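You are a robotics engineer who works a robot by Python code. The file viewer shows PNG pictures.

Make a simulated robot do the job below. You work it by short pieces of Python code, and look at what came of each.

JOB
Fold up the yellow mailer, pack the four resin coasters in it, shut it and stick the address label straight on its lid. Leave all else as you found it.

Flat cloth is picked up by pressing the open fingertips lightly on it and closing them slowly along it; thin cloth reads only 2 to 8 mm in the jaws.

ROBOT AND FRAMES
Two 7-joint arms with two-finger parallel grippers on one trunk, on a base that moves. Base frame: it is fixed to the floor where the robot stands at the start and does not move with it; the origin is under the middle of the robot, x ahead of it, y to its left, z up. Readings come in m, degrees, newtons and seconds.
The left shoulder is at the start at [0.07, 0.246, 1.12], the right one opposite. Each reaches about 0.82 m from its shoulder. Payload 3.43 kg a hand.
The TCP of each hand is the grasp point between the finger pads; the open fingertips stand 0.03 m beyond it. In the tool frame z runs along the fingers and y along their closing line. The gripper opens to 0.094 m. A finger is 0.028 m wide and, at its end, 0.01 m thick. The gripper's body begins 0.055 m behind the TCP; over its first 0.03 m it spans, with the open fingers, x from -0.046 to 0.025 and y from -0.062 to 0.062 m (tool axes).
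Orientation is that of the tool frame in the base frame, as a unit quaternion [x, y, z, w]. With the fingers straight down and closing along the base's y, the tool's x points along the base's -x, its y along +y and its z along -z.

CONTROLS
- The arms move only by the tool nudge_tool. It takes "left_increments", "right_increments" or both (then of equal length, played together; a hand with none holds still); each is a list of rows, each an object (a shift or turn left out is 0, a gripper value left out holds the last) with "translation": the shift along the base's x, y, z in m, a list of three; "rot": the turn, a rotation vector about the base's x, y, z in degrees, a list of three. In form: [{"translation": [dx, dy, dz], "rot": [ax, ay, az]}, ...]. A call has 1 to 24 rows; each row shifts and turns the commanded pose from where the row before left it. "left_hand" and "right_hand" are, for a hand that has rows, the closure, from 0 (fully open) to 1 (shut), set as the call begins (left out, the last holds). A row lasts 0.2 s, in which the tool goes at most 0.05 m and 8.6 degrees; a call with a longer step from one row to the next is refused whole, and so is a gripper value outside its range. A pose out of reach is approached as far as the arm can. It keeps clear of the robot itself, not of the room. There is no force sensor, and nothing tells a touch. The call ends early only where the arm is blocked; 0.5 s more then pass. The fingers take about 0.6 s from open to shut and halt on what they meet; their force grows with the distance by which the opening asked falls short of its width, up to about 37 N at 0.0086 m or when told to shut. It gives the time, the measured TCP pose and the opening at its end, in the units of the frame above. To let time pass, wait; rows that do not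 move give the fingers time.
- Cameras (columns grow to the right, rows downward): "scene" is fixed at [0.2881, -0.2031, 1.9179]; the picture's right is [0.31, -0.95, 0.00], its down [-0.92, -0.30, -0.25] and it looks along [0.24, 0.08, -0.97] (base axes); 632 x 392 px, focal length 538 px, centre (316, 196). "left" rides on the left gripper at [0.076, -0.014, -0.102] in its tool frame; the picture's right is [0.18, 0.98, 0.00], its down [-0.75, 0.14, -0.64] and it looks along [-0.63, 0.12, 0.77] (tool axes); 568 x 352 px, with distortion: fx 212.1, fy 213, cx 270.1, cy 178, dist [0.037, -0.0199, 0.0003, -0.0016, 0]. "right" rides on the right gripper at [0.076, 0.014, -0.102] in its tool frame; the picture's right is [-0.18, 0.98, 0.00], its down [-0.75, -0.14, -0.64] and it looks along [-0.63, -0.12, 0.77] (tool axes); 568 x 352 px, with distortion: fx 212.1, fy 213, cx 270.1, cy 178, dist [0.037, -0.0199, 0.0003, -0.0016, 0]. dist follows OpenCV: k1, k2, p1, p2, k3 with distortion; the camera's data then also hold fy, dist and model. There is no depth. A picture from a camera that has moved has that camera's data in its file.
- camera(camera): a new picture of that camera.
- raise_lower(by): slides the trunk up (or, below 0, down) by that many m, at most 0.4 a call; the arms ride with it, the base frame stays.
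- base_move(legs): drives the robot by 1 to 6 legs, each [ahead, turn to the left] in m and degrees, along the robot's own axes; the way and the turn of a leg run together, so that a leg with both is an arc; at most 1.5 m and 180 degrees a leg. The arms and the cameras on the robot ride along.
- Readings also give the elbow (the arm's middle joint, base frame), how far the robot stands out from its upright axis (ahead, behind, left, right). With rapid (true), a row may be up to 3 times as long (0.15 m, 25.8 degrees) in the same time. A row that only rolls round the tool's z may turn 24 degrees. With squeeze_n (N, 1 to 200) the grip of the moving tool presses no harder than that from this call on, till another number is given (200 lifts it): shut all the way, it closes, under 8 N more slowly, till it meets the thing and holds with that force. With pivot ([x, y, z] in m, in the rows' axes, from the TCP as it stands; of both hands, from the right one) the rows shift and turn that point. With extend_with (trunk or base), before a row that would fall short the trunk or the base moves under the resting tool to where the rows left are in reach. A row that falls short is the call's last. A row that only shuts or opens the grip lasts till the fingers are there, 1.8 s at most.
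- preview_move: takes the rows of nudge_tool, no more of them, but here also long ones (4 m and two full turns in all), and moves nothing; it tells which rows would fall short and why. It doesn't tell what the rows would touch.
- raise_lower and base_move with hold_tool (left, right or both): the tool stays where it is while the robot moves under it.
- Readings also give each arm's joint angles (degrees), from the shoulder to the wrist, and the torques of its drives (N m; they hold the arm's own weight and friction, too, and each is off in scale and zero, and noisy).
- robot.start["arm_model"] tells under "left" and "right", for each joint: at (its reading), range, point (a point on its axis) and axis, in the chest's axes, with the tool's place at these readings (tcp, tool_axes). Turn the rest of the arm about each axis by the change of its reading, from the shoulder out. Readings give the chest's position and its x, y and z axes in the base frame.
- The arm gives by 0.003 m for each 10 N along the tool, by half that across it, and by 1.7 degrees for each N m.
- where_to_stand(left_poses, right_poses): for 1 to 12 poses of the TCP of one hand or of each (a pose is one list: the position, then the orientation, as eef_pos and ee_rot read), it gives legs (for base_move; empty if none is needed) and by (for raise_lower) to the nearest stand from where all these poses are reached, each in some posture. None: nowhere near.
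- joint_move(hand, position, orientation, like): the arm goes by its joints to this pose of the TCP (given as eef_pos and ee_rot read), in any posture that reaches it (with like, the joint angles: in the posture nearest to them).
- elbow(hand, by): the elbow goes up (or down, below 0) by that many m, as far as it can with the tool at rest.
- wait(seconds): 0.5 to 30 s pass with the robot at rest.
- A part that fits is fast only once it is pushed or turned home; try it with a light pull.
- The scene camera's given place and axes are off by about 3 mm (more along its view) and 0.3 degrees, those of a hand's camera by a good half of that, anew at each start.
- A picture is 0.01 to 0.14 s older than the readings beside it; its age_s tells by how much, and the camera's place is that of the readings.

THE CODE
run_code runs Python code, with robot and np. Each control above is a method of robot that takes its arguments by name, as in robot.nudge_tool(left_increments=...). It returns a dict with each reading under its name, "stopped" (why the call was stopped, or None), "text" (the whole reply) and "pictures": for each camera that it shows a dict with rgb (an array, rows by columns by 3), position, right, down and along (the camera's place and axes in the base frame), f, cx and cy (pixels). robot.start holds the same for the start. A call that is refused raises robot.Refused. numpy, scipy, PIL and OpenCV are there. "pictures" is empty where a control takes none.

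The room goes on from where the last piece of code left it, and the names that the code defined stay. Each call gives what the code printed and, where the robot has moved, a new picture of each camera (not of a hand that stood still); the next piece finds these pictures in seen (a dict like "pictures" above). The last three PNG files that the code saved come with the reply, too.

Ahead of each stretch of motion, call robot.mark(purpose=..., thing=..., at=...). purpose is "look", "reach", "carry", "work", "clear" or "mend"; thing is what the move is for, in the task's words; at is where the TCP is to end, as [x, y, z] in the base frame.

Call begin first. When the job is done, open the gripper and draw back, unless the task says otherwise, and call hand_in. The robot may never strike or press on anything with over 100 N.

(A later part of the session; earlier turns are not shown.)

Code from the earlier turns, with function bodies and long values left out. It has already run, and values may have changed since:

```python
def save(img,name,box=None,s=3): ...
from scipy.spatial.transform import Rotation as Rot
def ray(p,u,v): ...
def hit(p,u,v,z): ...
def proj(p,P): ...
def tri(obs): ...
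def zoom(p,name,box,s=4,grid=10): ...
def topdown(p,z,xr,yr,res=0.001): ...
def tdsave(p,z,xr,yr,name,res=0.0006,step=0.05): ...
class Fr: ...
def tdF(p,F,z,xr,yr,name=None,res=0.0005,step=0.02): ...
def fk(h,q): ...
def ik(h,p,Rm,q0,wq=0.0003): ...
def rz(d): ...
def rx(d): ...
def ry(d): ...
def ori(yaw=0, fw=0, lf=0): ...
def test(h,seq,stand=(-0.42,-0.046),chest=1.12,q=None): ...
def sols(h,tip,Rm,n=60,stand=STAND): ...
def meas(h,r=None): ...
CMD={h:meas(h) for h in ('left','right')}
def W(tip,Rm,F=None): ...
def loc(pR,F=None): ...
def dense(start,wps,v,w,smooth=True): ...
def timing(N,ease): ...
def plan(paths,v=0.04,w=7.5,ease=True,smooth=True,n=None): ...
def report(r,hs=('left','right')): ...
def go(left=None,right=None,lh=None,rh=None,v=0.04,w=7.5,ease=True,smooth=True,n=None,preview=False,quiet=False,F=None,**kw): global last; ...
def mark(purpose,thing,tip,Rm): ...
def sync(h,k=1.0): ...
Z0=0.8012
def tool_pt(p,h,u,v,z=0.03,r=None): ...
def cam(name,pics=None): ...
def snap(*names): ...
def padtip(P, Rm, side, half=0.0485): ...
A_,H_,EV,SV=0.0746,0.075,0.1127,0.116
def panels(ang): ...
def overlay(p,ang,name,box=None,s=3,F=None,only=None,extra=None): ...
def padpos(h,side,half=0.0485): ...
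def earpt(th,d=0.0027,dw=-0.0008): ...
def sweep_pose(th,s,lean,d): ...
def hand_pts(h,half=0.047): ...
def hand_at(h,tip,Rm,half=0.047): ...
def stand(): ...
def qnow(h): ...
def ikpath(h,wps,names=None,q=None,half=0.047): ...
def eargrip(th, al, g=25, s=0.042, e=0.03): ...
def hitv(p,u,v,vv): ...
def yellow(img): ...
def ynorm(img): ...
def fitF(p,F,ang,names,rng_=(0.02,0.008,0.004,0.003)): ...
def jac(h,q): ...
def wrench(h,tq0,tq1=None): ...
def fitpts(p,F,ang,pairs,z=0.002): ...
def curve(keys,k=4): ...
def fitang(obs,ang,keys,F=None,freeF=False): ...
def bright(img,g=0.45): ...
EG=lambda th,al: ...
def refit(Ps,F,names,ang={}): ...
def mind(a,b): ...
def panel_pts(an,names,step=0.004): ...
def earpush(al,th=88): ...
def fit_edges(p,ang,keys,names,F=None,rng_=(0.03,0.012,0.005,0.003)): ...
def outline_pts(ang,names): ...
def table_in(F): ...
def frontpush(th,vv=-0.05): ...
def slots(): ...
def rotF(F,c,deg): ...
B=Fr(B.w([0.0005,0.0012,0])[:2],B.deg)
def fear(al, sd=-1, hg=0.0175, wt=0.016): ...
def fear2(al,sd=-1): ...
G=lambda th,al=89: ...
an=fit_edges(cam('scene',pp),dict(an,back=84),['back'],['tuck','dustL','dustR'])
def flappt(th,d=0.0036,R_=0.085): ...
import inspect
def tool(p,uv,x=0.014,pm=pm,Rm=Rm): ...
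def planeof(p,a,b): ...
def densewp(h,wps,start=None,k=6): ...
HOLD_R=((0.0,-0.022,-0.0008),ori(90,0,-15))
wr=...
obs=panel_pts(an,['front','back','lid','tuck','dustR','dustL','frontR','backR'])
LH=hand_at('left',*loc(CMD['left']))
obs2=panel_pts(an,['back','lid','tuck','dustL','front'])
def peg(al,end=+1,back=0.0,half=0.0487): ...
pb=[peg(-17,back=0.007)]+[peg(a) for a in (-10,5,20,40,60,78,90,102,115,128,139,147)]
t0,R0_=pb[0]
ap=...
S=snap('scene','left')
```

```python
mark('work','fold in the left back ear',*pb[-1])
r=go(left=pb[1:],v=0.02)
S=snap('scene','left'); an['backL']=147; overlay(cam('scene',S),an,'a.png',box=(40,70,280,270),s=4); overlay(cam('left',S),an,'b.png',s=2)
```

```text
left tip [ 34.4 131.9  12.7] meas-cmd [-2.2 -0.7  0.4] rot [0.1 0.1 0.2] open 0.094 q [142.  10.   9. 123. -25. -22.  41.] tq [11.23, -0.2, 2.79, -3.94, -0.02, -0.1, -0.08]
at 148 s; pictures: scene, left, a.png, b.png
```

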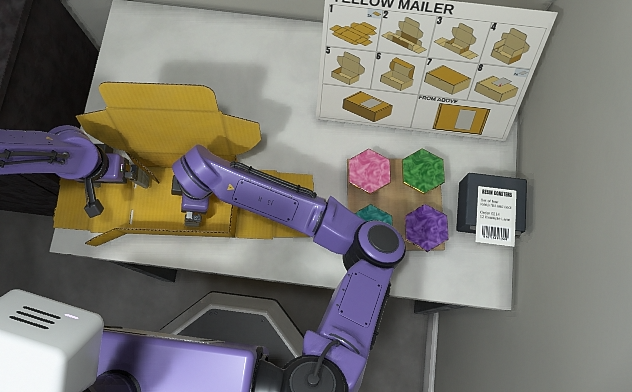

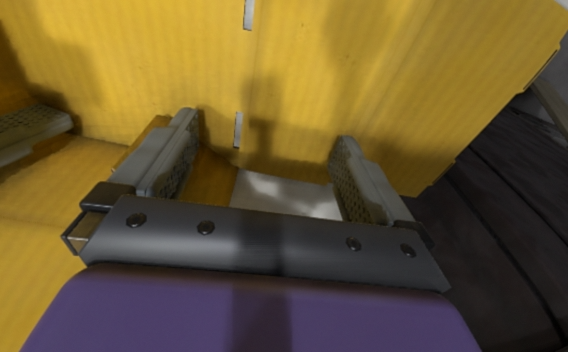

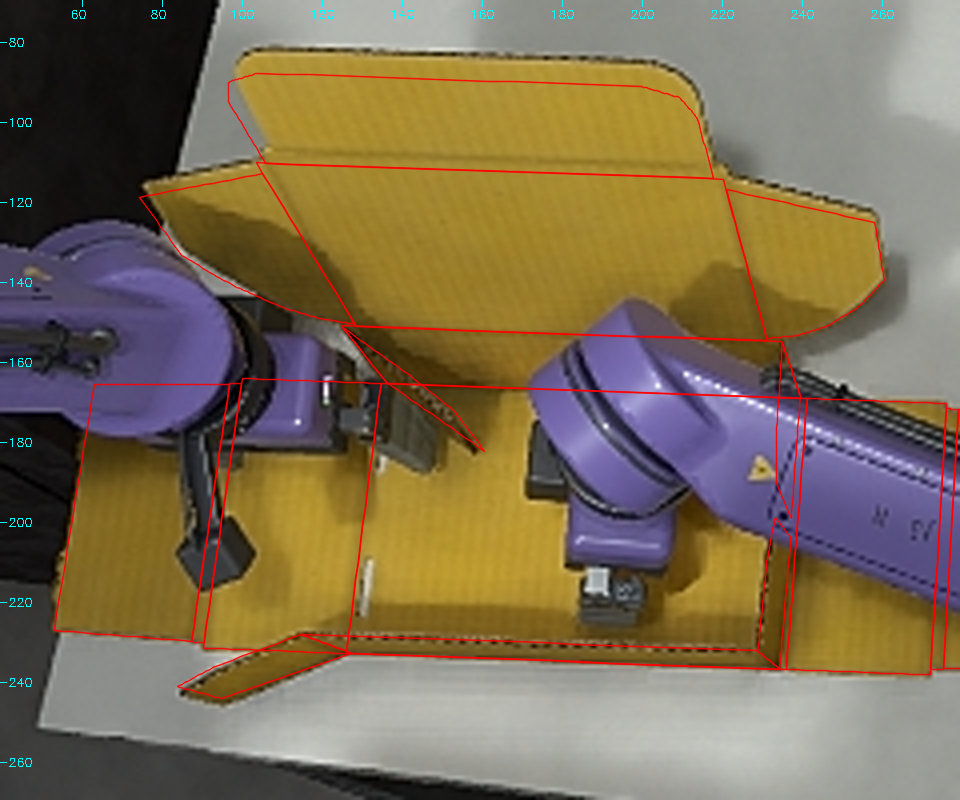

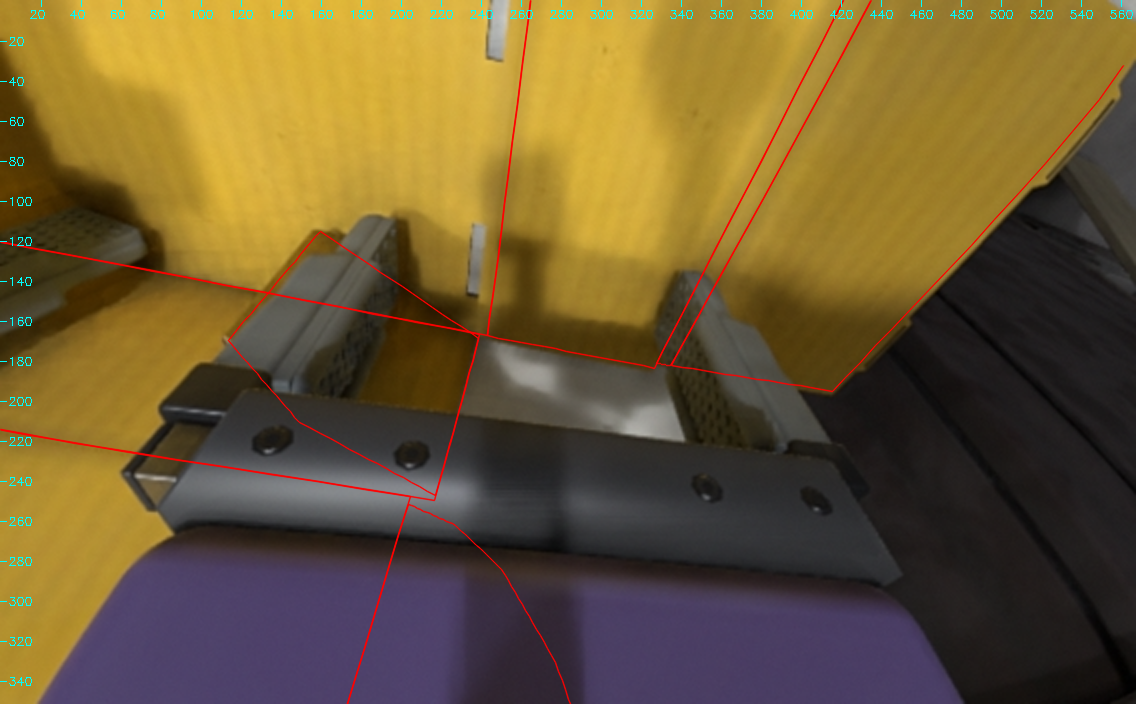

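```python
r=go(left=[peg(150.5)],v=0.02,quiet=True)
last=robot.wait(seconds=8)
S1=snap('scene','left')
pf=[peg(-24,-1,back=0.008)]+[peg(a,-1) for a in (-12,5,20,40,60,78,90,102,115,128,139,147)]
t0,R0_=pf[0]; print(t0)
R4=ori(0,0,4)
out=[peg(130,back=0.002),peg(105,back=0.004),((0.02,0.186,0.014),R4),((-0.03,0.225,0.014),R4),((-0.085,0.254,0.014),R4),((t0[0]+0.004,0.254,0.014),R4),((t0[0]-0.002,0.238,0.014),R4)]
an['backL']=89
print('ear clr',[round(mind(panel_pts(an,['frontL']),hand_at('left',t,Rm))*1000) for t,Rm in densewp('left',out+pf[:1],k=3)])
ikpath('left',out[2:]+pf[::3])
```

```text
[-0.1268  0.2151  0.0133]
ear clr [58, 59, 60, 63, 65, 68, 69, 69, 70, 70, 60, 49, 36, 23, 14, 13, 13, 14, 11, 10, 12, 11, 10, 11]
0 [145.  18.   2. 125. -27. -27.  35.] err 0.0 elbow [-0.12  0.28  0.53] wrist [0.02  0.201 0.233] low [0.034 0.243 0.01 ]
1 [152.  21.  -7. 135. -32. -20.  30.] err 0.0 elbow [-0.15  0.3   0.54] wrist [-0.03   0.24   0.233] low [-0.016  0.282  0.01 ]
2 [162.  34. -18. 144. -63. -26.  50.] err 0.022 elbow [-0.2   0.37  0.53] wrist [-0.085  0.269  0.233] low [-0.071  0.311  0.01 ]
3 [170.  49. -25. 144. -66. -42.  54.] err 0.272 elbow [-0.23  0.43  0.49] wrist [-0.123  0.269  0.233] low [-0.109  0.311  0.01 ]
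4 [170.  57. -21. 144. -69. -51.  62.] err 0.343 elbow [-0.24  0.45  0.46] wrist [-0.129  0.253  0.233] low [-0.115  0.295  0.01 ]
5 [168.  73. -14. 144. -72. -70.  76.] err 0.358 elbow [-0.24  0.48  0.39] wrist [-0.127  0.23   0.233] low [-0.113  0.272  0.009]
6 [170.  72. -13. 144. -77. -69.  78.] err 0.0 elbow [-0.24  0.48  0.39] wrist [-0.073  0.237  0.233] low [-0.059  0.279  0.009]
7 [144.  57.  14. 136. -71. -57.  80.] err 0.0 elbow [-0.17  0.43  0.43] wrist [-0.032  0.2    0.233] low [-0.018  0.242  0.009]
8 [138.  50.  21. 134. -70. -55.  84.] err 0.0 elbow [-0.14  0.41  0.44] wrist [-0.026  0.171  0.233] low [-0.012  0.212  0.009]
9 [136.  45.  24. 136. -71. -53.  89.] err 0.0 elbow [-0.13  0.39  0.45] wrist [-0.036  0.148  0.233] low [-0.022  0.189  0.009]
at 157 s; pictures: scene
```

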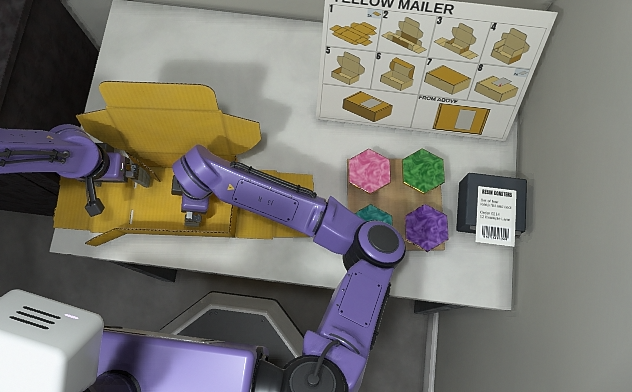

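```python
def pegf(al,back=0.0,half=0.0487):
    a=np.radians(al); d=np.array([np.sin(a),np.cos(a),0]); n=np.array([-np.cos(a),np.sin(a),0])
    yaw=np.interp(al,[-24,0,30,60,85],[-62,-52,-32,-12,0]); h=0.017
    Rm=rz(yaw)@ori(0,np.interp(al,[-24,60,100],[4,3,0]),np.interp(al,[-24,30],[7,4])); Ry=rz(yaw)
    sup=0.014*abs(n@Ry[:,0])+0.005*abs(n@Ry[:,1])
    rc=np.interp(al,[-24,0,40,90,148],[0.044,0.045,0.046,0.046,0.050])
    c=np.array([-(A_+0.002),EV,h])+rc*d+(sup+0.001+back+np.interp(al,[-24,20],[0.006,0]))*n
    return c+(half+0.005)*Rm[:,1],Rm
pf=[pegf(-24,back=0.005)]+[pegf(a) for a in (-12,5,20,40,60,78,90,102,115,128,139,149)]
def bypeg(u,v,yaw,h=0.017,ln=5,fw=2):
    Rm=rz(yaw)@ori(0,fw,ln); return np.array([u,v,h])+0.0537*Rm[:,1],Rm
print(pf[0][0]-0.0537*pf[0][1][:,1], peg(149,-1)[0],pf[-1][0])
out=[peg(130,back=0.002),peg(105,back=0.004),bypeg(0.02,0.134,-3,fw=0,ln=4),bypeg(-0.03,0.176,-22),bypeg(-0.08,0.202,-48,ln=7,fw=4),bypeg(-0.115,0.199,-62,ln=8,fw=4),bypeg(-0.122,0.178,-62,ln=8,fw=4)]
print('ear clr',[round(mind(panel_pts(an,['frontL']),hand_at('left',t,Rm))*1000) for t,Rm in densewp('left',out+pf[:1],k=3)])
print('other clr',[round(mind(panel_pts(an,['backL','back','lid','dustL','front']),hand_at('left',t,Rm))*1000) for t,Rm in densewp('left',out+pf,k=2)])
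ikpath('left',out[2:]+pf[::2])
go(left=out+pf[:1],v=0.03,preview=True)
```

```text
[-0.1109  0.1456  0.017 ] [-0.0377  0.1315  0.0133] [-0.0375  0.1314  0.0133]
ear clr [58, 59, 60, 63, 65, 68, 69, 70, 71, 71, 61, 52, 40, 29, 26, 16, 5, 8, 4, 2, 2, 4, 4, 4]
other clr [10, 11, 2, 1, 2, 10, 28, 54, 62, 67, 54, 49, 41, 35, 26, 24, 23, 25, 28, 30, 30, 32, 35, 39, 37, 34, 31, 28, 25, 22, 21, 20, 20, 20, 22, 25, 29, 29, 26, 24]
0 [145.  19.   3. 124. -28. -28.  32.] err 0.0 elbow [-0.12  0.28  0.52] wrist [0.024 0.203 0.233] low [0.04  0.244 0.009]
1 [149.  29.  -3. 128. -36. -33.  16.] err 0.0 elbow [-0.14  0.33  0.52] wrist [0.004 0.241 0.231] low [0.024 0.273 0.007]
2 [150.  34.  -3. 131. -43. -41.  -1.] err 0.0 elbow [-0.15  0.36  0.51] wrist [-0.011  0.245  0.228] low [0.01  0.266 0.003]
3 [151.  34.  -1. 136. -49. -41.  -6.] err 0.0 elbow [-0.15  0.35  0.51] wrist [-0.034  0.225  0.227] low [-0.012  0.239  0.001]
4 [149.  31.   2. 137. -49. -39.  -3.] err 0.0 elbow [-0.15  0.34  0.52] wrist [-0.041  0.204  0.227] low [-0.019  0.218  0.001]
5 [145.  26.   9. 135. -47. -38.   2.] err 0.0 elbow [-0.13  0.31  0.52] wrist [-0.033  0.17   0.228] low [-0.008  0.186  0.003]
6 [148.  27.   4. 134. -45. -35.   7.] err 0.0 elbow [-0.14  0.32  0.52] wrist [-0.025  0.198  0.231] low [0.002 0.222 0.006]
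7 [149.  24.  -1. 133. -38. -30.  18.] err 0.0 elbow [-0.14  0.31  0.53] wrist [-0.019  0.215  0.232] low [0.    0.252 0.008]
8 [149.  17.   0. 134. -29. -22.  32.] err 0.0 elbow [-0.14  0.27  0.54] wrist [-0.023  0.2    0.233] low [-0.013  0.241  0.009]
9 [148.  12.   3. 135. -27. -18.  36.] err 0.0 elbow [-0.13  0.25  0.54] wrist [-0.029  0.18   0.233] low [-0.015  0.222  0.009]
10 [148.  10.   6. 135. -25. -17.  39.] err 0.0 elbow [-0.13  0.23  0.54] wrist [-0.03   0.162  0.233] low [-0.016  0.204  0.009]
11 [148.   7.   9. 136. -24. -16.  40.] err 0.0 elbow [-0.13  0.22  0.55] wrist [-0.037  0.147  0.233] low [-0.023  0.188  0.009]
13 rows; every row is in reach
at 157 s; pictures: scene
```

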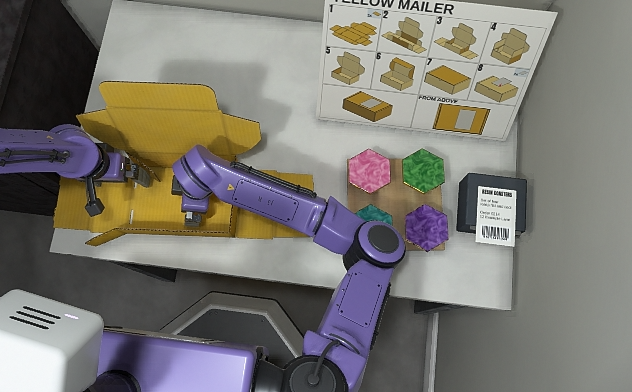

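```python
def pegf(al,back=0.0,half=0.0487):
    a=np.radians(al); d=np.array([np.sin(a),np.cos(a),0]); n=np.array([-np.cos(a),np.sin(a),0])
    yaw=np.interp(al,[-24,0,30,60,85],[-62,-52,-32,-12,0]); h=np.interp(al,[-24,60,100],[0.025,0.019,0.016])
    Rm=rz(yaw)@ori(0,np.interp(al,[-24,60,100],[4,3,0]),np.interp(al,[-24,30],[7,4])); Ry=rz(yaw)
    sup=0.014*abs(n@Ry[:,0])+0.005*abs(n@Ry[:,1])
    rc=np.interp(al,[-24,0,40,90,148],[0.046,0.046,0.046,0.046,0.050])
    c=np.array([-(A_+0.002),EV,h])+rc*d+(sup+0.001+back+np.interp(al,[-24,20],[0.006,0]))*n
    return c+(half+0.005)*Rm[:,1],Rm
pf=[pegf(-24,back=0.008)]+[pegf(a) for a in (-12,5,20,40,60,78,90,102,115,128,139,149)]
out=[peg(130,back=0.002),peg(105,back=0.004),bypeg(0.018,0.136,-3,fw=0,ln=4,h=0.02),bypeg(-0.03,0.178,-22,h=0.024),bypeg(-0.08,0.207,-48,ln=7,fw=4,h=0.027),bypeg(-0.119,0.204,-62,ln=8,fw=4,h=0.027),bypeg(-0.127,0.178,-62,ln=8,fw=4,h=0.027)]
mark('reach','left front ear of the yellow mailer',*pf[0])
r=go(left=out+pf[:1],v=0.028)
S=snap('scene','left'); overlay(cam('scene',S),an,'a.png',box=(40,70,280,270),s=4); overlay(cam('left',S),an,'b.png',s=2)
```

```text
left tip [-70.6 172.   18.4] meas-cmd [-3.   0.4 -0.1] rot [ 0.1 -0.1  0.1] open 0.0941 q [147.  28.  10. 137. -48. -40.   4.] tq [8.82, -3.44, 3.81, -2.21, -0.08, -0.24, -0.05]
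at 160 s; pictures: scene, left, a.png, b.png
```

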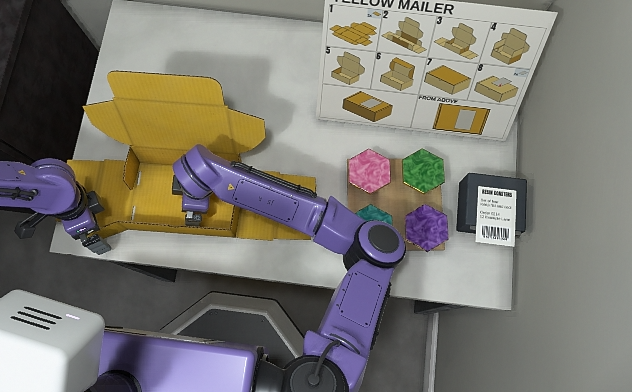

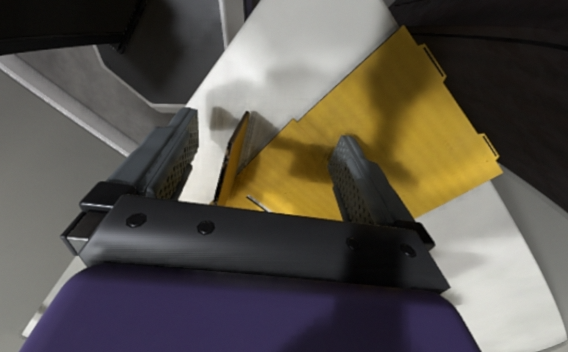

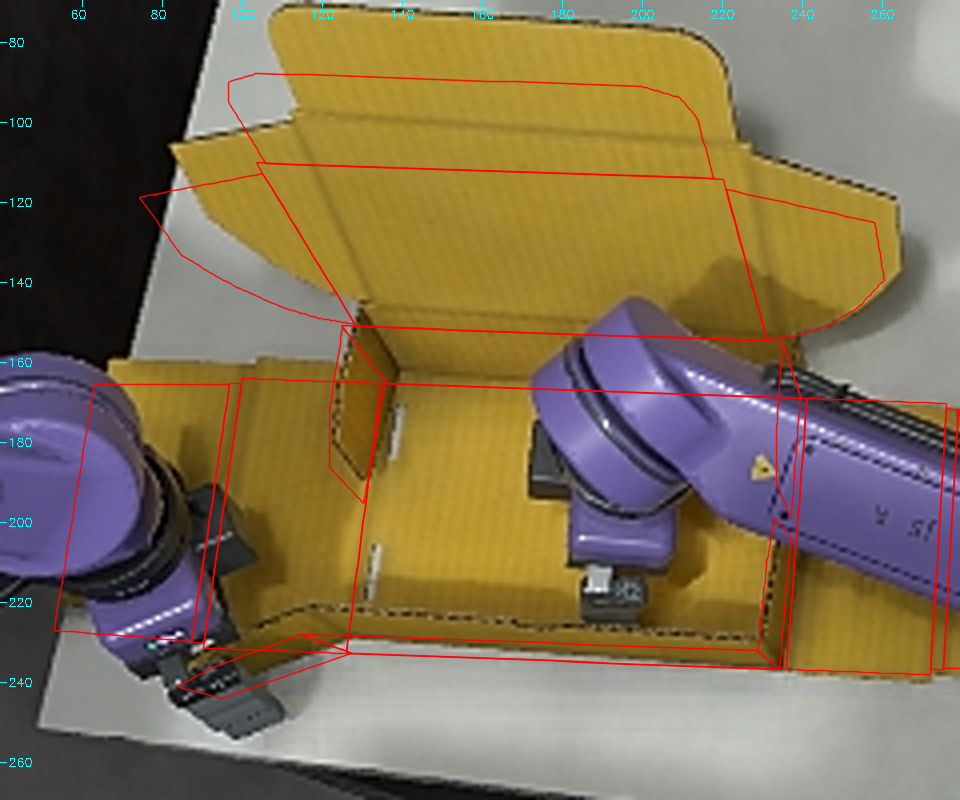

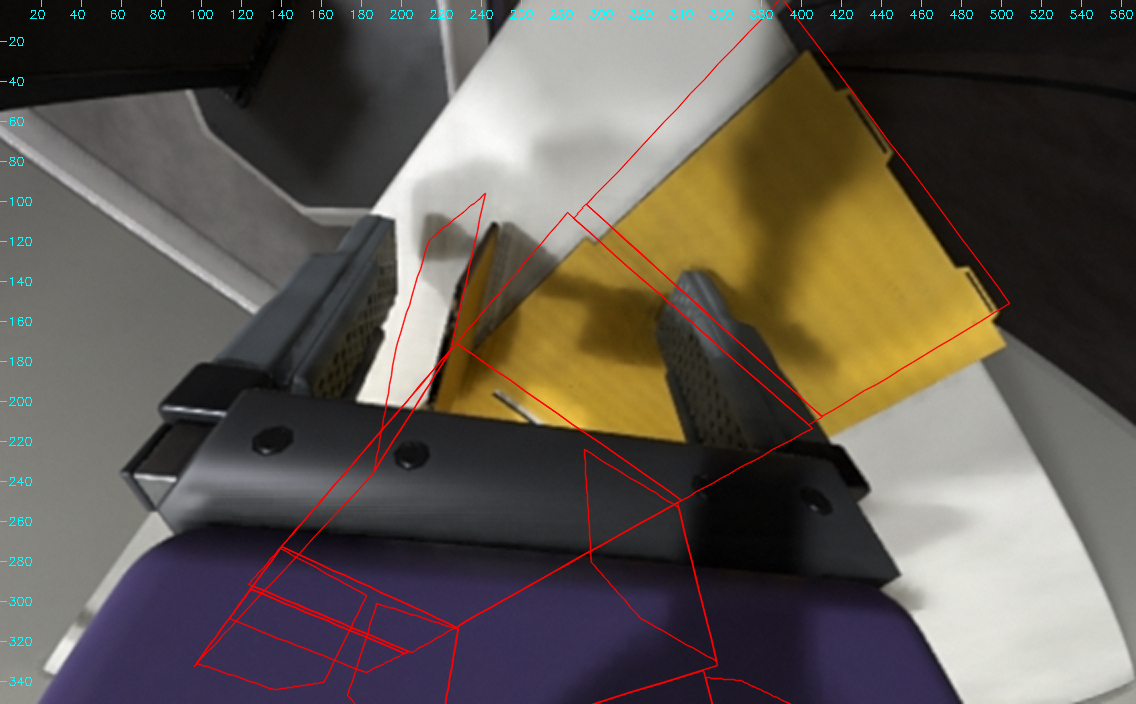

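```python
report(last); print(last['chest position'])
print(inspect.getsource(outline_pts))
overlay(cam('scene',S1),dict(an,backL=150),'c.png',box=(40,70,340,270),s=3)
Bold=B
Fn=refit(cam('scene',S),B,['sideL','inL','sideR','inR'],an); print(B.l(Fn.c),Fn.deg)
Sr=snap('right'); S.update(Sr)
overlay(cam('scene',S),an,'a.png',box=(40,60,340,270),s=4,F=Fn); overlay(cam('left',S),an,'b.png',s=2,F=Fn)
```

```text
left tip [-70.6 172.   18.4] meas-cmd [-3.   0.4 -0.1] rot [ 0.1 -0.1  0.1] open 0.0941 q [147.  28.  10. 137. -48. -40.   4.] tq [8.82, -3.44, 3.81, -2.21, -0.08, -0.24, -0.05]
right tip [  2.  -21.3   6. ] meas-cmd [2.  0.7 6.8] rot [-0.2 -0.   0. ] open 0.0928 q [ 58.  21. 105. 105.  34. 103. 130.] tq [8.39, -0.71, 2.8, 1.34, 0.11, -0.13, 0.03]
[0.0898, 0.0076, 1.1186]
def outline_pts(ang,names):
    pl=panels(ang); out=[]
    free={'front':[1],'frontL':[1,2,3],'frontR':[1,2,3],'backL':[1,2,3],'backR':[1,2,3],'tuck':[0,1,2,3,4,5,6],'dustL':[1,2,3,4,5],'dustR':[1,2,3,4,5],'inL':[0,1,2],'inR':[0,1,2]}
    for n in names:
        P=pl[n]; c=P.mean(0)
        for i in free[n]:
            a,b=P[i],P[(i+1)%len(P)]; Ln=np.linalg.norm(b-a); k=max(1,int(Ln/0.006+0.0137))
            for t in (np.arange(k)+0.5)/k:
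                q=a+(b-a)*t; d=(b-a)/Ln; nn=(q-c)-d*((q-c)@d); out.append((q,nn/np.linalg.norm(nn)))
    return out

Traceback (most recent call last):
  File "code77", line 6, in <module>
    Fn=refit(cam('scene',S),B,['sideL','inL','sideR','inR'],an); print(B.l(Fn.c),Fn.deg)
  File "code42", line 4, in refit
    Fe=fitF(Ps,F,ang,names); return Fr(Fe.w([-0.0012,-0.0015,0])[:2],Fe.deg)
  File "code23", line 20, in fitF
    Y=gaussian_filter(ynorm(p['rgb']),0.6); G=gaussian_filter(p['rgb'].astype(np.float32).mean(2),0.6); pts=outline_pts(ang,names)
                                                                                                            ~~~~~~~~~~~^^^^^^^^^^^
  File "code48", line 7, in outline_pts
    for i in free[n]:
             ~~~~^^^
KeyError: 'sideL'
at 160 s; pictures: c.png
```

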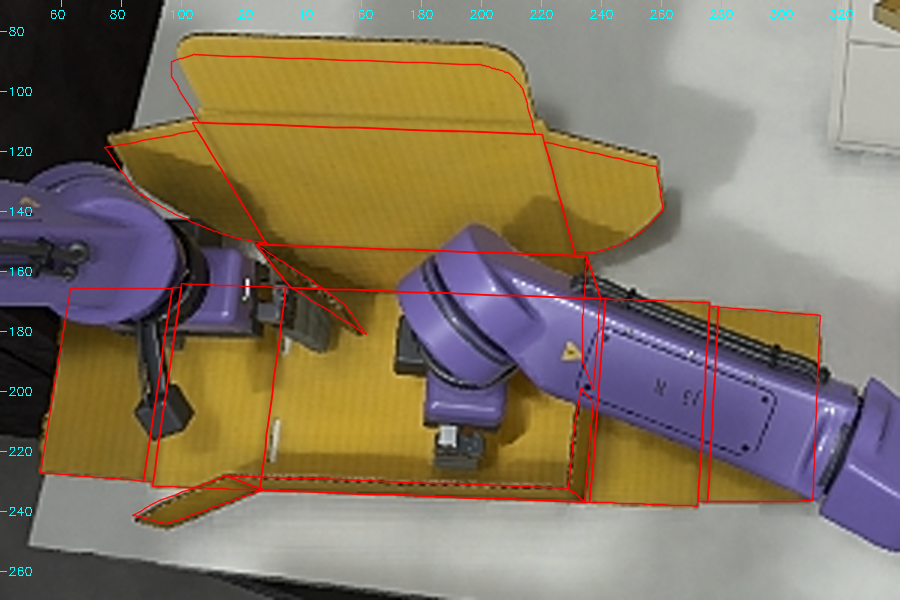

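```python
S.update(snap('right'))
ps=cam('scene',S); pl_=cam('left',S)
zoom(S['scene'],'c.png',(60,60,200,250),s=6)
ob=[(pl_,'inL',1,(403.5,25)),(pl_,'inL',2,(502,172)),(pl_,'sideL',1,(291.5,118.5)),(pl_,'frontL',1,(246.5,110.5)),(ps,'inL',2,(67.5,159.3)),(ps,'front',2,(118,220.8)),(ps,'back',2,(129.5,144.5)),(ps,'backL',1,(131,189)),(ps,'dustL',5,(82,105.5)),(ps,'dustR',5,(263.5,119.5)),(ps,'base',0,(234.5,237))]
a2,Fn=fitang(ob,an,['front','back','lid','frontL','backL'],freeF=True)
overlay(ps,a2,'a.png',box=(40,60,340,270),s=4,F=Fn); overlay(cam('right',S),a2,'b.png',s=2,F=Fn)
```

```text
{'front': 92.8, 'back': 80.1, 'lid': -5.6, 'frontL': -26.2, 'backL': 85.8} res [-0.9  0.5 -0.9 -1.6  2.1  1.   0.7 -2.4  0.4 -0.2 -1.1 -1.4  0.7 -0.3 -0.1  0.9  0.6  0.7  0.6 -0.4  2.7 -0.2] (array([ 0.0048, -0.0052,  0.    ]), np.float64(13.55416487736473))
at 160 s; pictures: c.png, a.png, b.png
```

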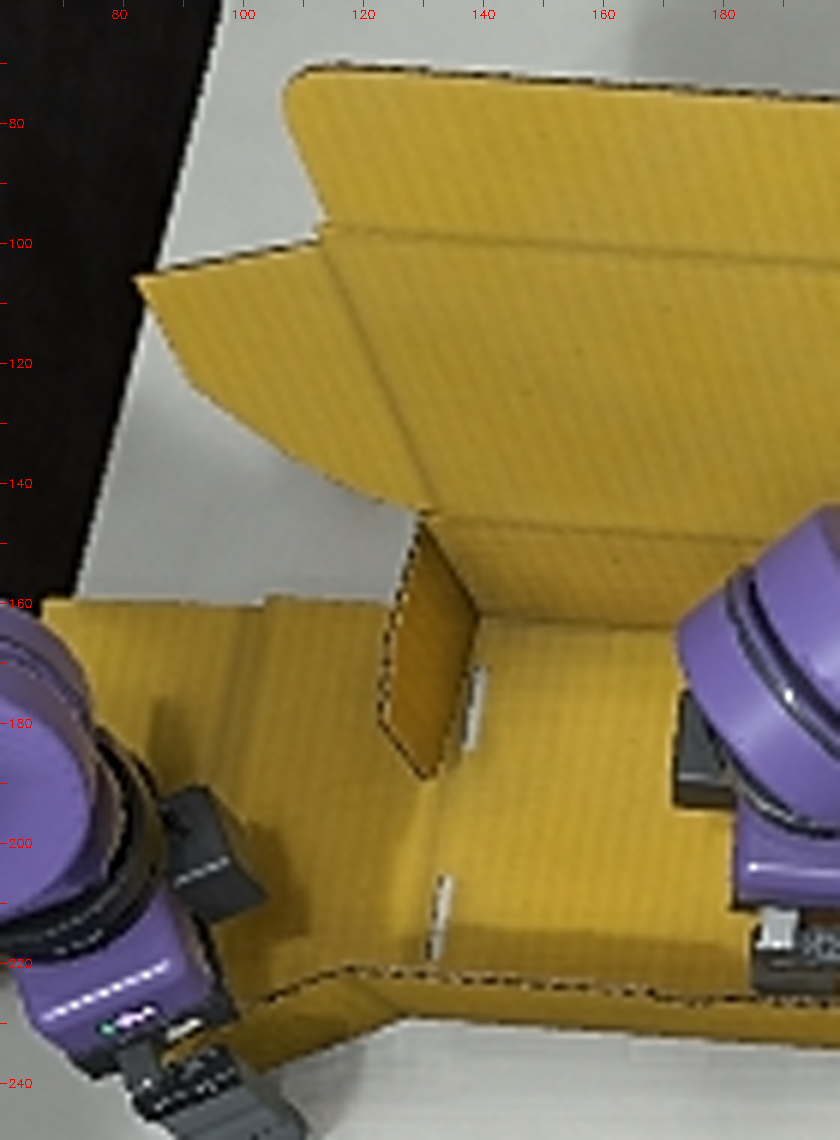

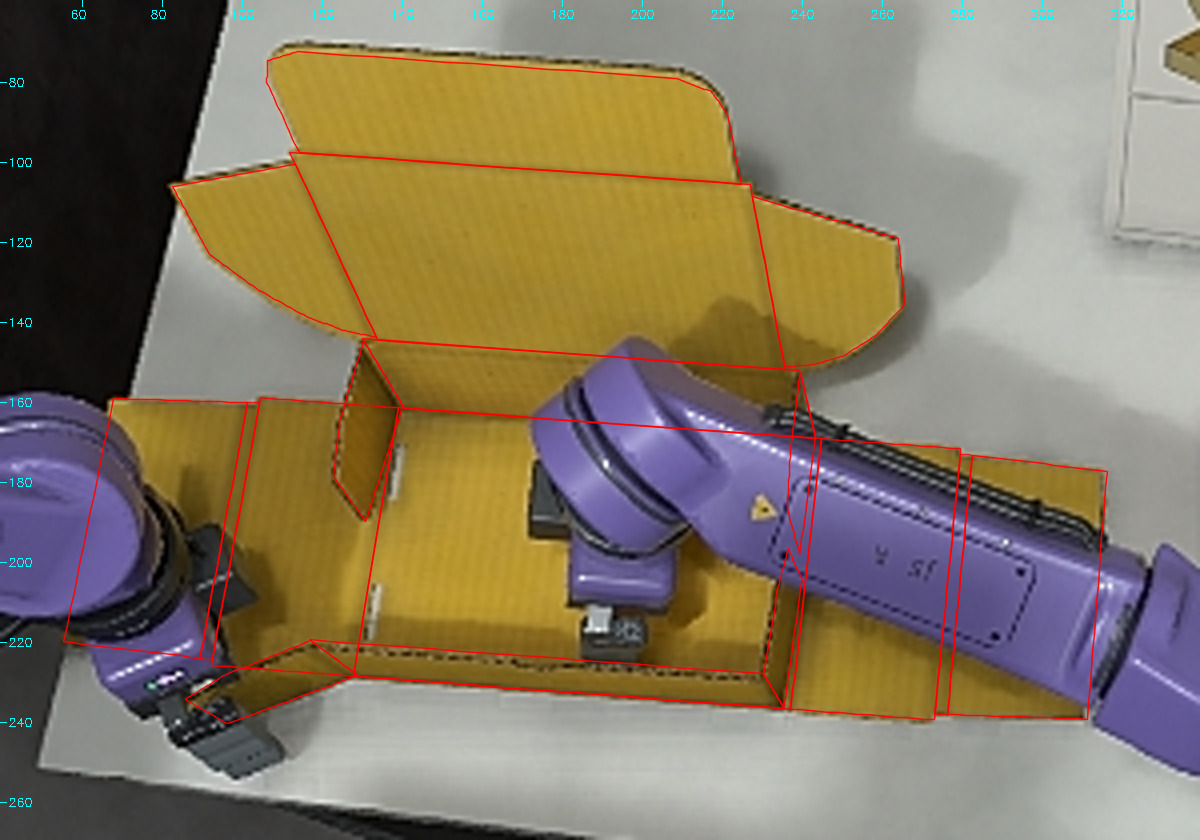

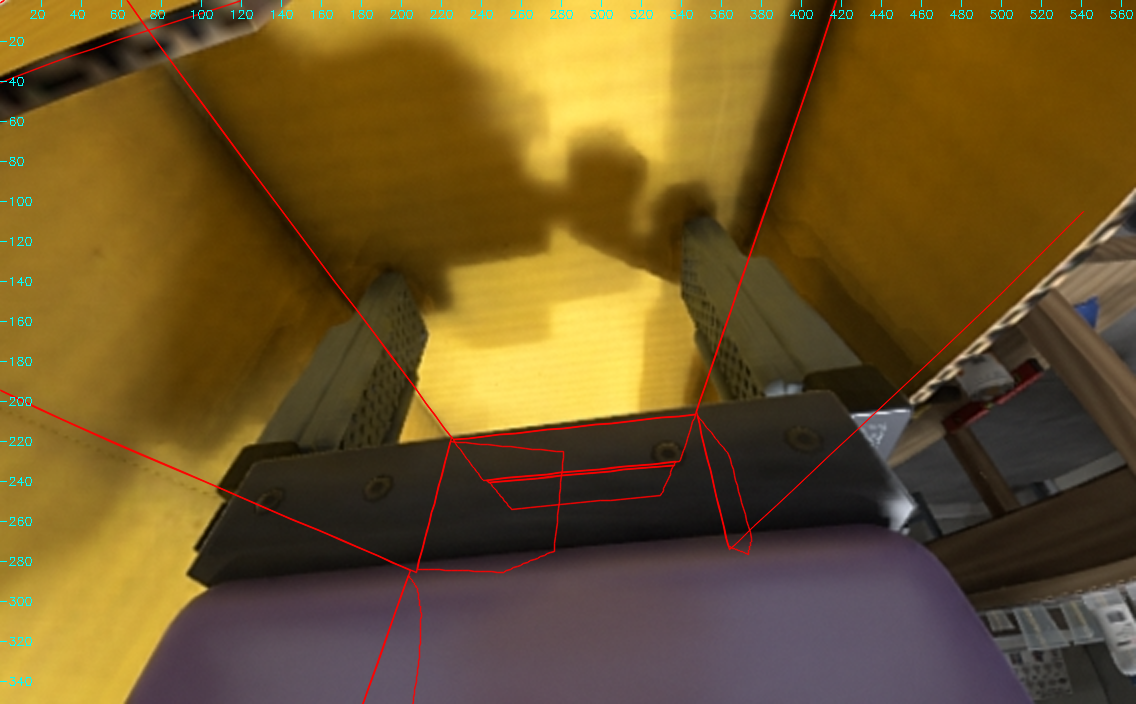

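```python
B=Fn; an=dict(a2); an['front']=91.5
print(loc(CMD['left'])[0], loc(CMD['right'])[0])
pf=[pegf(a) for a in (-22,-10,5,20,40,60,78,90,102,115,128,139,147)]
print(pf[0][0])
print('to right',[round(mind(hand_at('right',*loc(CMD['right'])),hand_at('left',t,Rm))*1000) for t,Rm in pf[-3:]])
mark('work','fold in the left front ear',*pf[-1])
r=go(left=pf,v=0.02)
S=snap('scene','left'); an['frontL']=147; overlay(cam('scene',S),an,'a.png',box=(40,70,280,270),s=4); overlay(cam('left',S),an,'b.png',s=2)
```

```text
[-0.0793  0.1738  0.0185] [-0.0041 -0.017  -0.0008]
[-0.0597  0.1764  0.0184]
to right [83, 75, 69]
left tip [-38.1 133.1  11.5] meas-cmd [-1.7  0.3 -0.8] rot [ 0.3 -0.2  0.1] open 0.094 q [147.   9.   9. 134. -30. -18.  44.] tq [10.41, -0.61, 2.77, -1.98, -0.02, -0.15, -0.06]
at 163 s; pictures: scene, left, a.png, b.png
```

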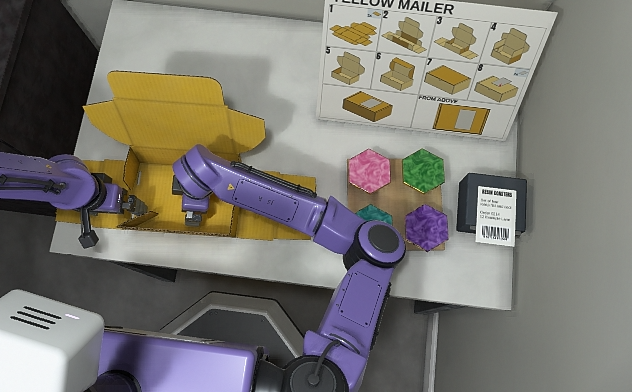

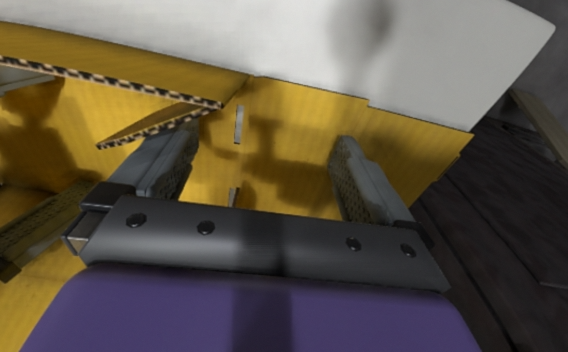

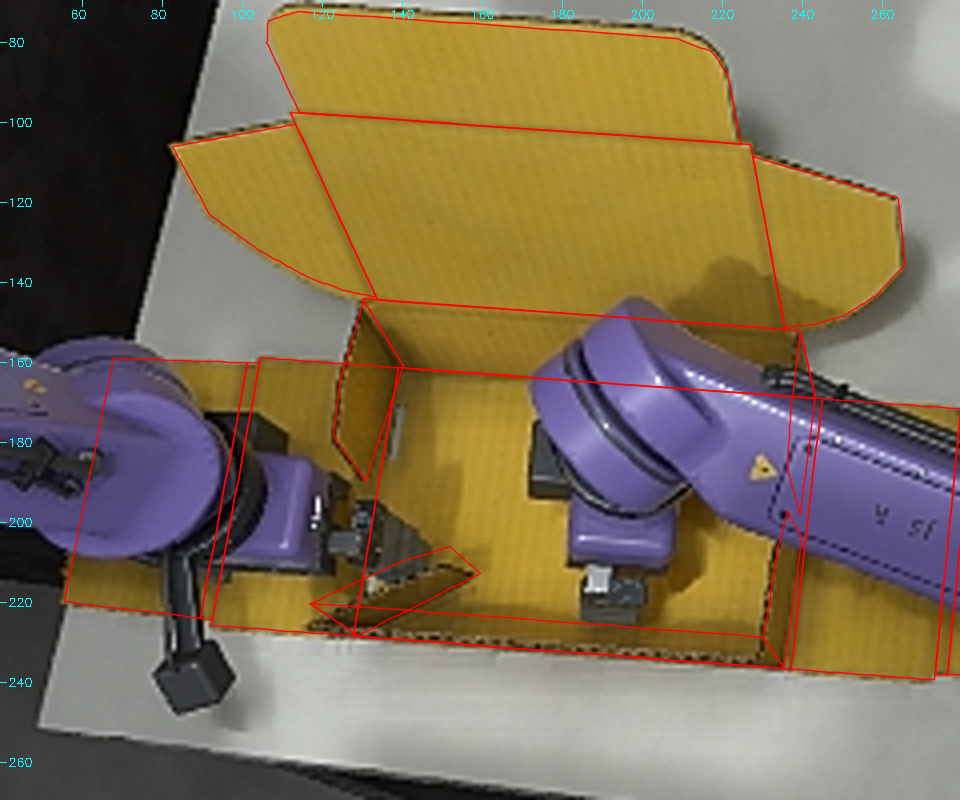

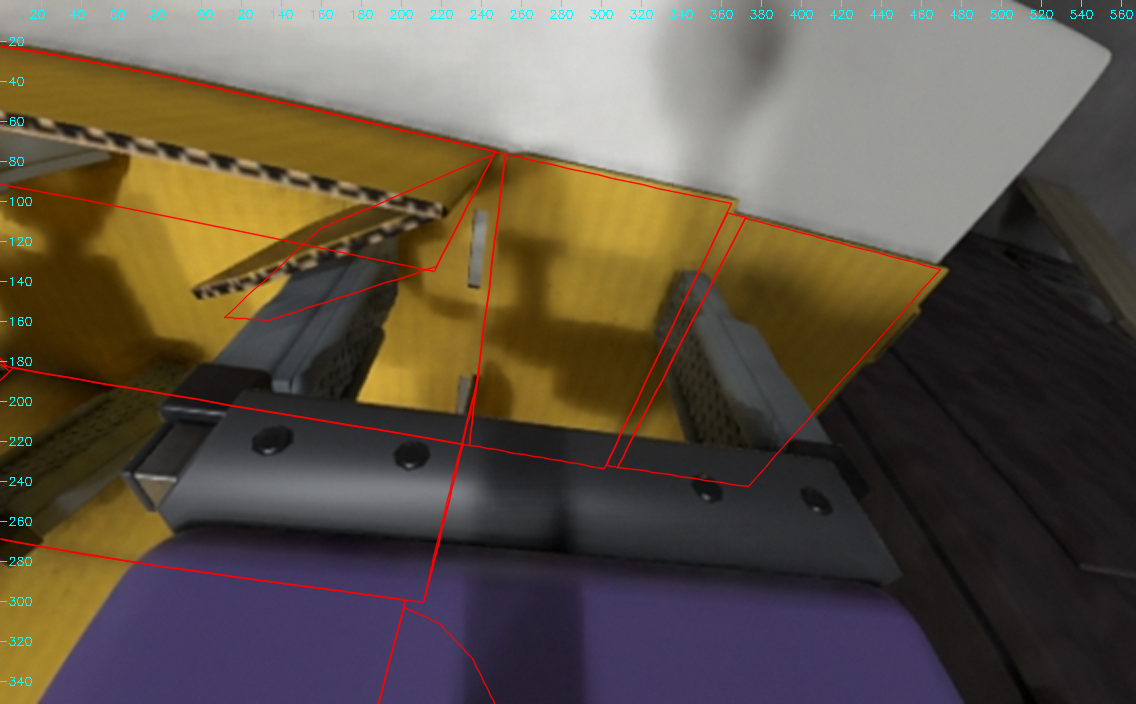

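```python
pl_=cam('left',S)
ob=[(pl_,'front',2,(222,105.5)),(pl_,'frontL',2,(97,146)),(pl_,'sideL',1,(367,98)),(pl_,'inL',1,(473.5,133.5)),(pl_,'sideL',0,(253,74.5))]
a2,F2=fitang(ob,an,['front','frontL'],freeF=True)
overlay(pl_,a2,'b.png',s=2,F=F2)
# table's left edge as the hand camera sees it
for uv in [(554.5,27),(469,130)]: print((B.l(hit(pl_,uv[0],uv[1],Z0))-[0,0,Z0]).round(4))
for uv in [(473.5,133.5),(458,156),(437,180)]: print('flap',(B.l(hit(pl_,uv[0],uv[1],Z0+0.002))-[0,0,Z0]).round(4))
```

```text
{'front': 83.7, 'frontL': 149.0} res [-1.5 -0.2  1.4 -1.2  0.7  1.6 -0.7 -1.1  1.   0.4] (array([-0.0007,  0.0013,  0.    ]), np.float64(13.783179595793287))
[-0.1342  0.2723  0.    ]
[-0.0705  0.2699  0.    ]
flap [-0.0695  0.2728  0.002 ]
flap [-0.0511  0.2759  0.002 ]
flap [-0.0272  0.2765  0.002 ]
at 163 s; pictures: b.png
```

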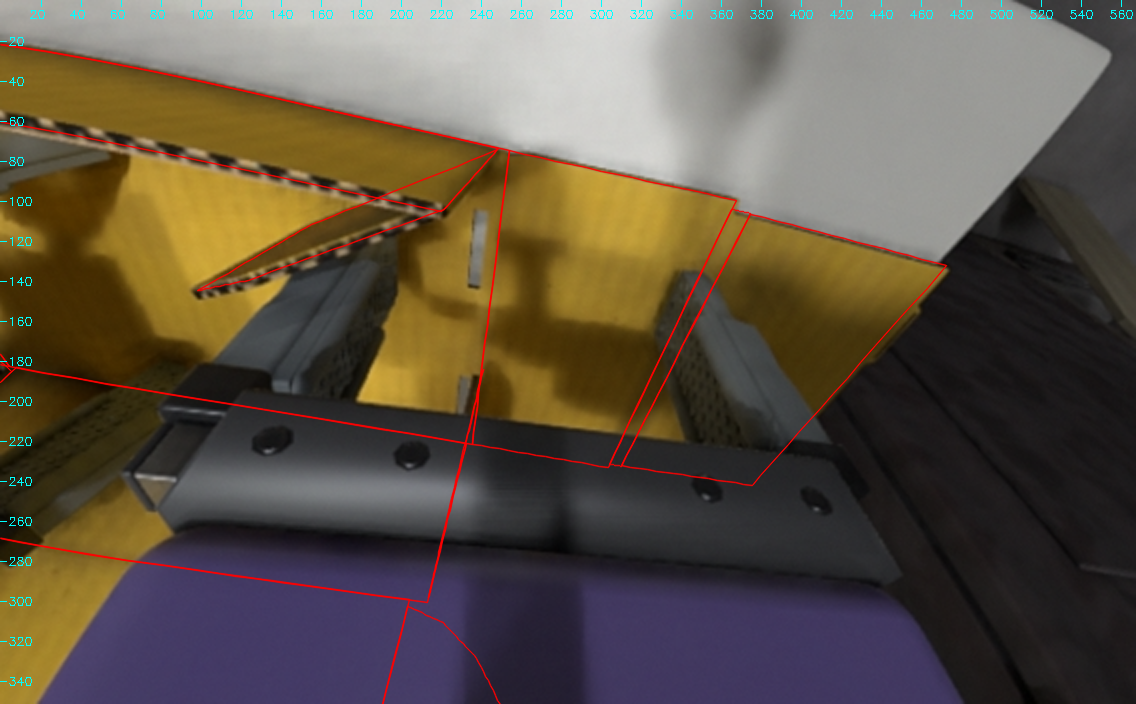

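```python
last=robot.wait(seconds=8)
B=Fr(B.w([-0.0005,0.0008,0])[:2],B.deg+0.15); an['front']=84; an['frontL']=88
HF=0.0317; CL60=1-0.060/0.094
def fpose(v,w,lam,sd=1,u=-0.008,b=0.0,a=0.0,half=None,fw=0):
    # inner finger: the point a (m) up from its tip and b (m) inward of its pad face is at (u, sd*v, w)
    half=HF if half is None else half
    Rm=ori(0 if sd>0 else 180,fw,sd*lam); out=ry(fw)@np.array([0,sd*np.cos(np.radians(lam)),-np.sin(np.radians(lam))])
    return np.array([u,sd*v,w])+(half+b)*out+a*Rm[:,2],Rm
hook=fpose(0.2795,0.001,16,b=0.010,a=0.009,fw=-2)
wl=[fpose(0.103,0.017,4,u=-0.030),fpose(0.14,0.022,5,u=-0.022),fpose(0.21,0.028,9,u=-0.014),fpose(0.275,0.026,15,u=-0.008,fw=-2),fpose(0.296,0.012,16,fw=-2),hook]
wl[0]=(wl[0][0]+[0,0.012,0],wl[0][1])
print(loc(CMD['left'])[0],[w[0] for w in wl])
ikpath('left',wl,half=0.03)
Hh=hand_at('left',*hook,0.03); print('hand extents',Hh.min(0),Hh.max(0), Hh[Hh[:,2]<0.14].max(0))
# cabinet bearings from the picture at 145 s
tipx,Rx=np.array([0.1171,0.2138,0.0279]),ori(0,0,18); pw,Rw=W(tipx,Rx,Bold)
Mt=np.array([[0.18,0.98,0],[-0.75,0.14,-0.64],[-0.63,0.12,0.77]]); pc=dict(S['left']); pc.update(position=pw+Rw@np.array([0.076,-0.014,-0.102]),right=Rw@Mt[0],down=Rw@Mt[1],along=Rw@Mt[2])
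for nm,pts in (('a',[(397,56),(567,217)]),('b',[(450,68),(567,145)]),('sil',[(425,52),(567,113)])):
    for uv in pts:
        o,d=ray(pc,*uv); o=Bold.l(o)-[0,0,Z0]; d=Bold.R.T@d; print(nm,o.round(3),'du/dv',round(d[0]/d[1],3),(o+d*(0.42-o[1])/d[1]).round(3))
```

```text
[-0.0356  0.1321  0.0123] [array([-0.03  ,  0.1466,  0.0148]), array([-0.022 ,  0.1716,  0.0192]), array([-0.014 ,  0.2413,  0.023 ]), array([-0.0077,  0.3056,  0.0178]), array([-0.0077,  0.3265,  0.0033]), array([-0.0073,  0.3171, -0.0191])]
0 [147.  12.   7. 133. -30. -21.  42.] err 0.0 elbow [-0.14  0.24  0.54] wrist [-0.03   0.162  0.234] low [-0.016  0.187  0.012]
1 [148.  18.   4. 132. -31. -23.  38.] err 0.0 elbow [-0.15  0.28  0.54] wrist [-0.022  0.191  0.238] low [-0.008  0.211  0.016]
2 [154.  33.  -8. 128. -32. -31.  25.] err 0.0 elbow [-0.18  0.35  0.52] wrist [-0.014  0.276  0.24 ] low [0.    0.281 0.017]
3 [162.  48. -20. 121. -30. -39.  11.] err 0.0 elbow [-0.23  0.42  0.48] wrist [-0.015  0.363  0.23 ] low [-0.021  0.344  0.007]
4 [162.  53. -22. 118. -31. -40.   7.] err 0.0 elbow [-0.23  0.43  0.47] wrist [-0.015  0.387  0.215] low [-0.021  0.365 -0.008]
5 [155.  53. -19. 117. -33. -36.   8.] err 0.0 elbow [-0.22  0.43  0.46] wrist [-0.015  0.378  0.192] low [-0.021  0.356 -0.031]
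hand extents [-0.1067  0.2779 -0.0306] [0.0453 0.4437 0.2376] [0.0364 0.4084 0.1397]
a [0.041 0.241 0.158] du/dv 0.415 [ 0.115  0.42  -0.786]
a [0.041 0.241 0.158] du/dv 0.407 [0.114 0.42  0.003]
b [0.041 0.241 0.158] du/dv 0.199 [ 0.077  0.42  -0.322]
b [0.041 0.241 0.158] du/dv 0.223 [ 0.081  0.42  -0.043]
sil [0.041 0.241 0.158] du/dv 0.176 [ 0.073  0.42  -0.505]
sil [0.041 0.241 0.158] du/dv 0.127 [ 0.064  0.42  -0.065]
at 171 s; pictures: scene
```

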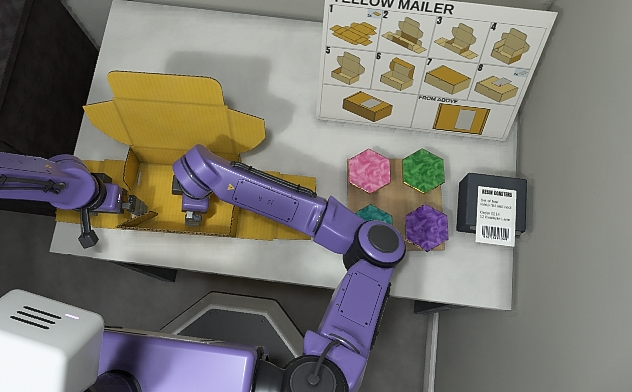

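```python
hook=fpose(0.2785,0.001,16,b=0.010,a=0.009,fw=-7,u=-0.010)
wl=[fpose(0.103,0.017,4,u=-0.030),fpose(0.14,0.022,5,u=-0.022),fpose(0.21,0.03,10,u=-0.014,fw=-3),fpose(0.272,0.029,15,u=-0.010,fw=-6),fpose(0.294,0.014,16,fw=-7,u=-0.010),hook]
wl[0]=(wl[0][0]+[0,0.012,0],wl[0][1])
ikpath('left',wl[-3:],half=0.03)
mark('reach','end of the left side flap of the yellow mailer',*hook)
r=go(left=wl,lh=CL60,v=0.026)
S=snap('scene','left'); overlay(cam('scene',S),an,'a.png',box=(0,70,280,270),s=4); overlay(cam('left',S),an,'b.png',s=2)
```

```text
0 [165.  47. -23. 125. -32. -32.   7.] err 0.0 elbow [-0.24  0.41  0.49] wrist [-0.031  0.36   0.232] low [-0.022  0.341  0.009]
1 [166.  52. -27. 121. -33. -33.   3.] err 0.0 elbow [-0.24  0.43  0.48] wrist [-0.035  0.385  0.215] low [-0.021  0.363 -0.007]
2 [158.  53. -23. 120. -36. -28.   4.] err 0.0 elbow [-0.22  0.43  0.46] wrist [-0.033  0.377  0.191] low [-0.02   0.355 -0.032]
left tip [-11.3 314.4 -19.1] meas-cmd [-3.8 -1.7 -0.1] rot [0.2 0.2 0.3] open 0.0599 q [158.  52. -23. 121. -35. -27.   3.] tq [8.2, -10.28, 4.83, -1.46, -0.06, -0.07, -0.02]
at 173 s; pictures: scene, left, a.png, b.png
```

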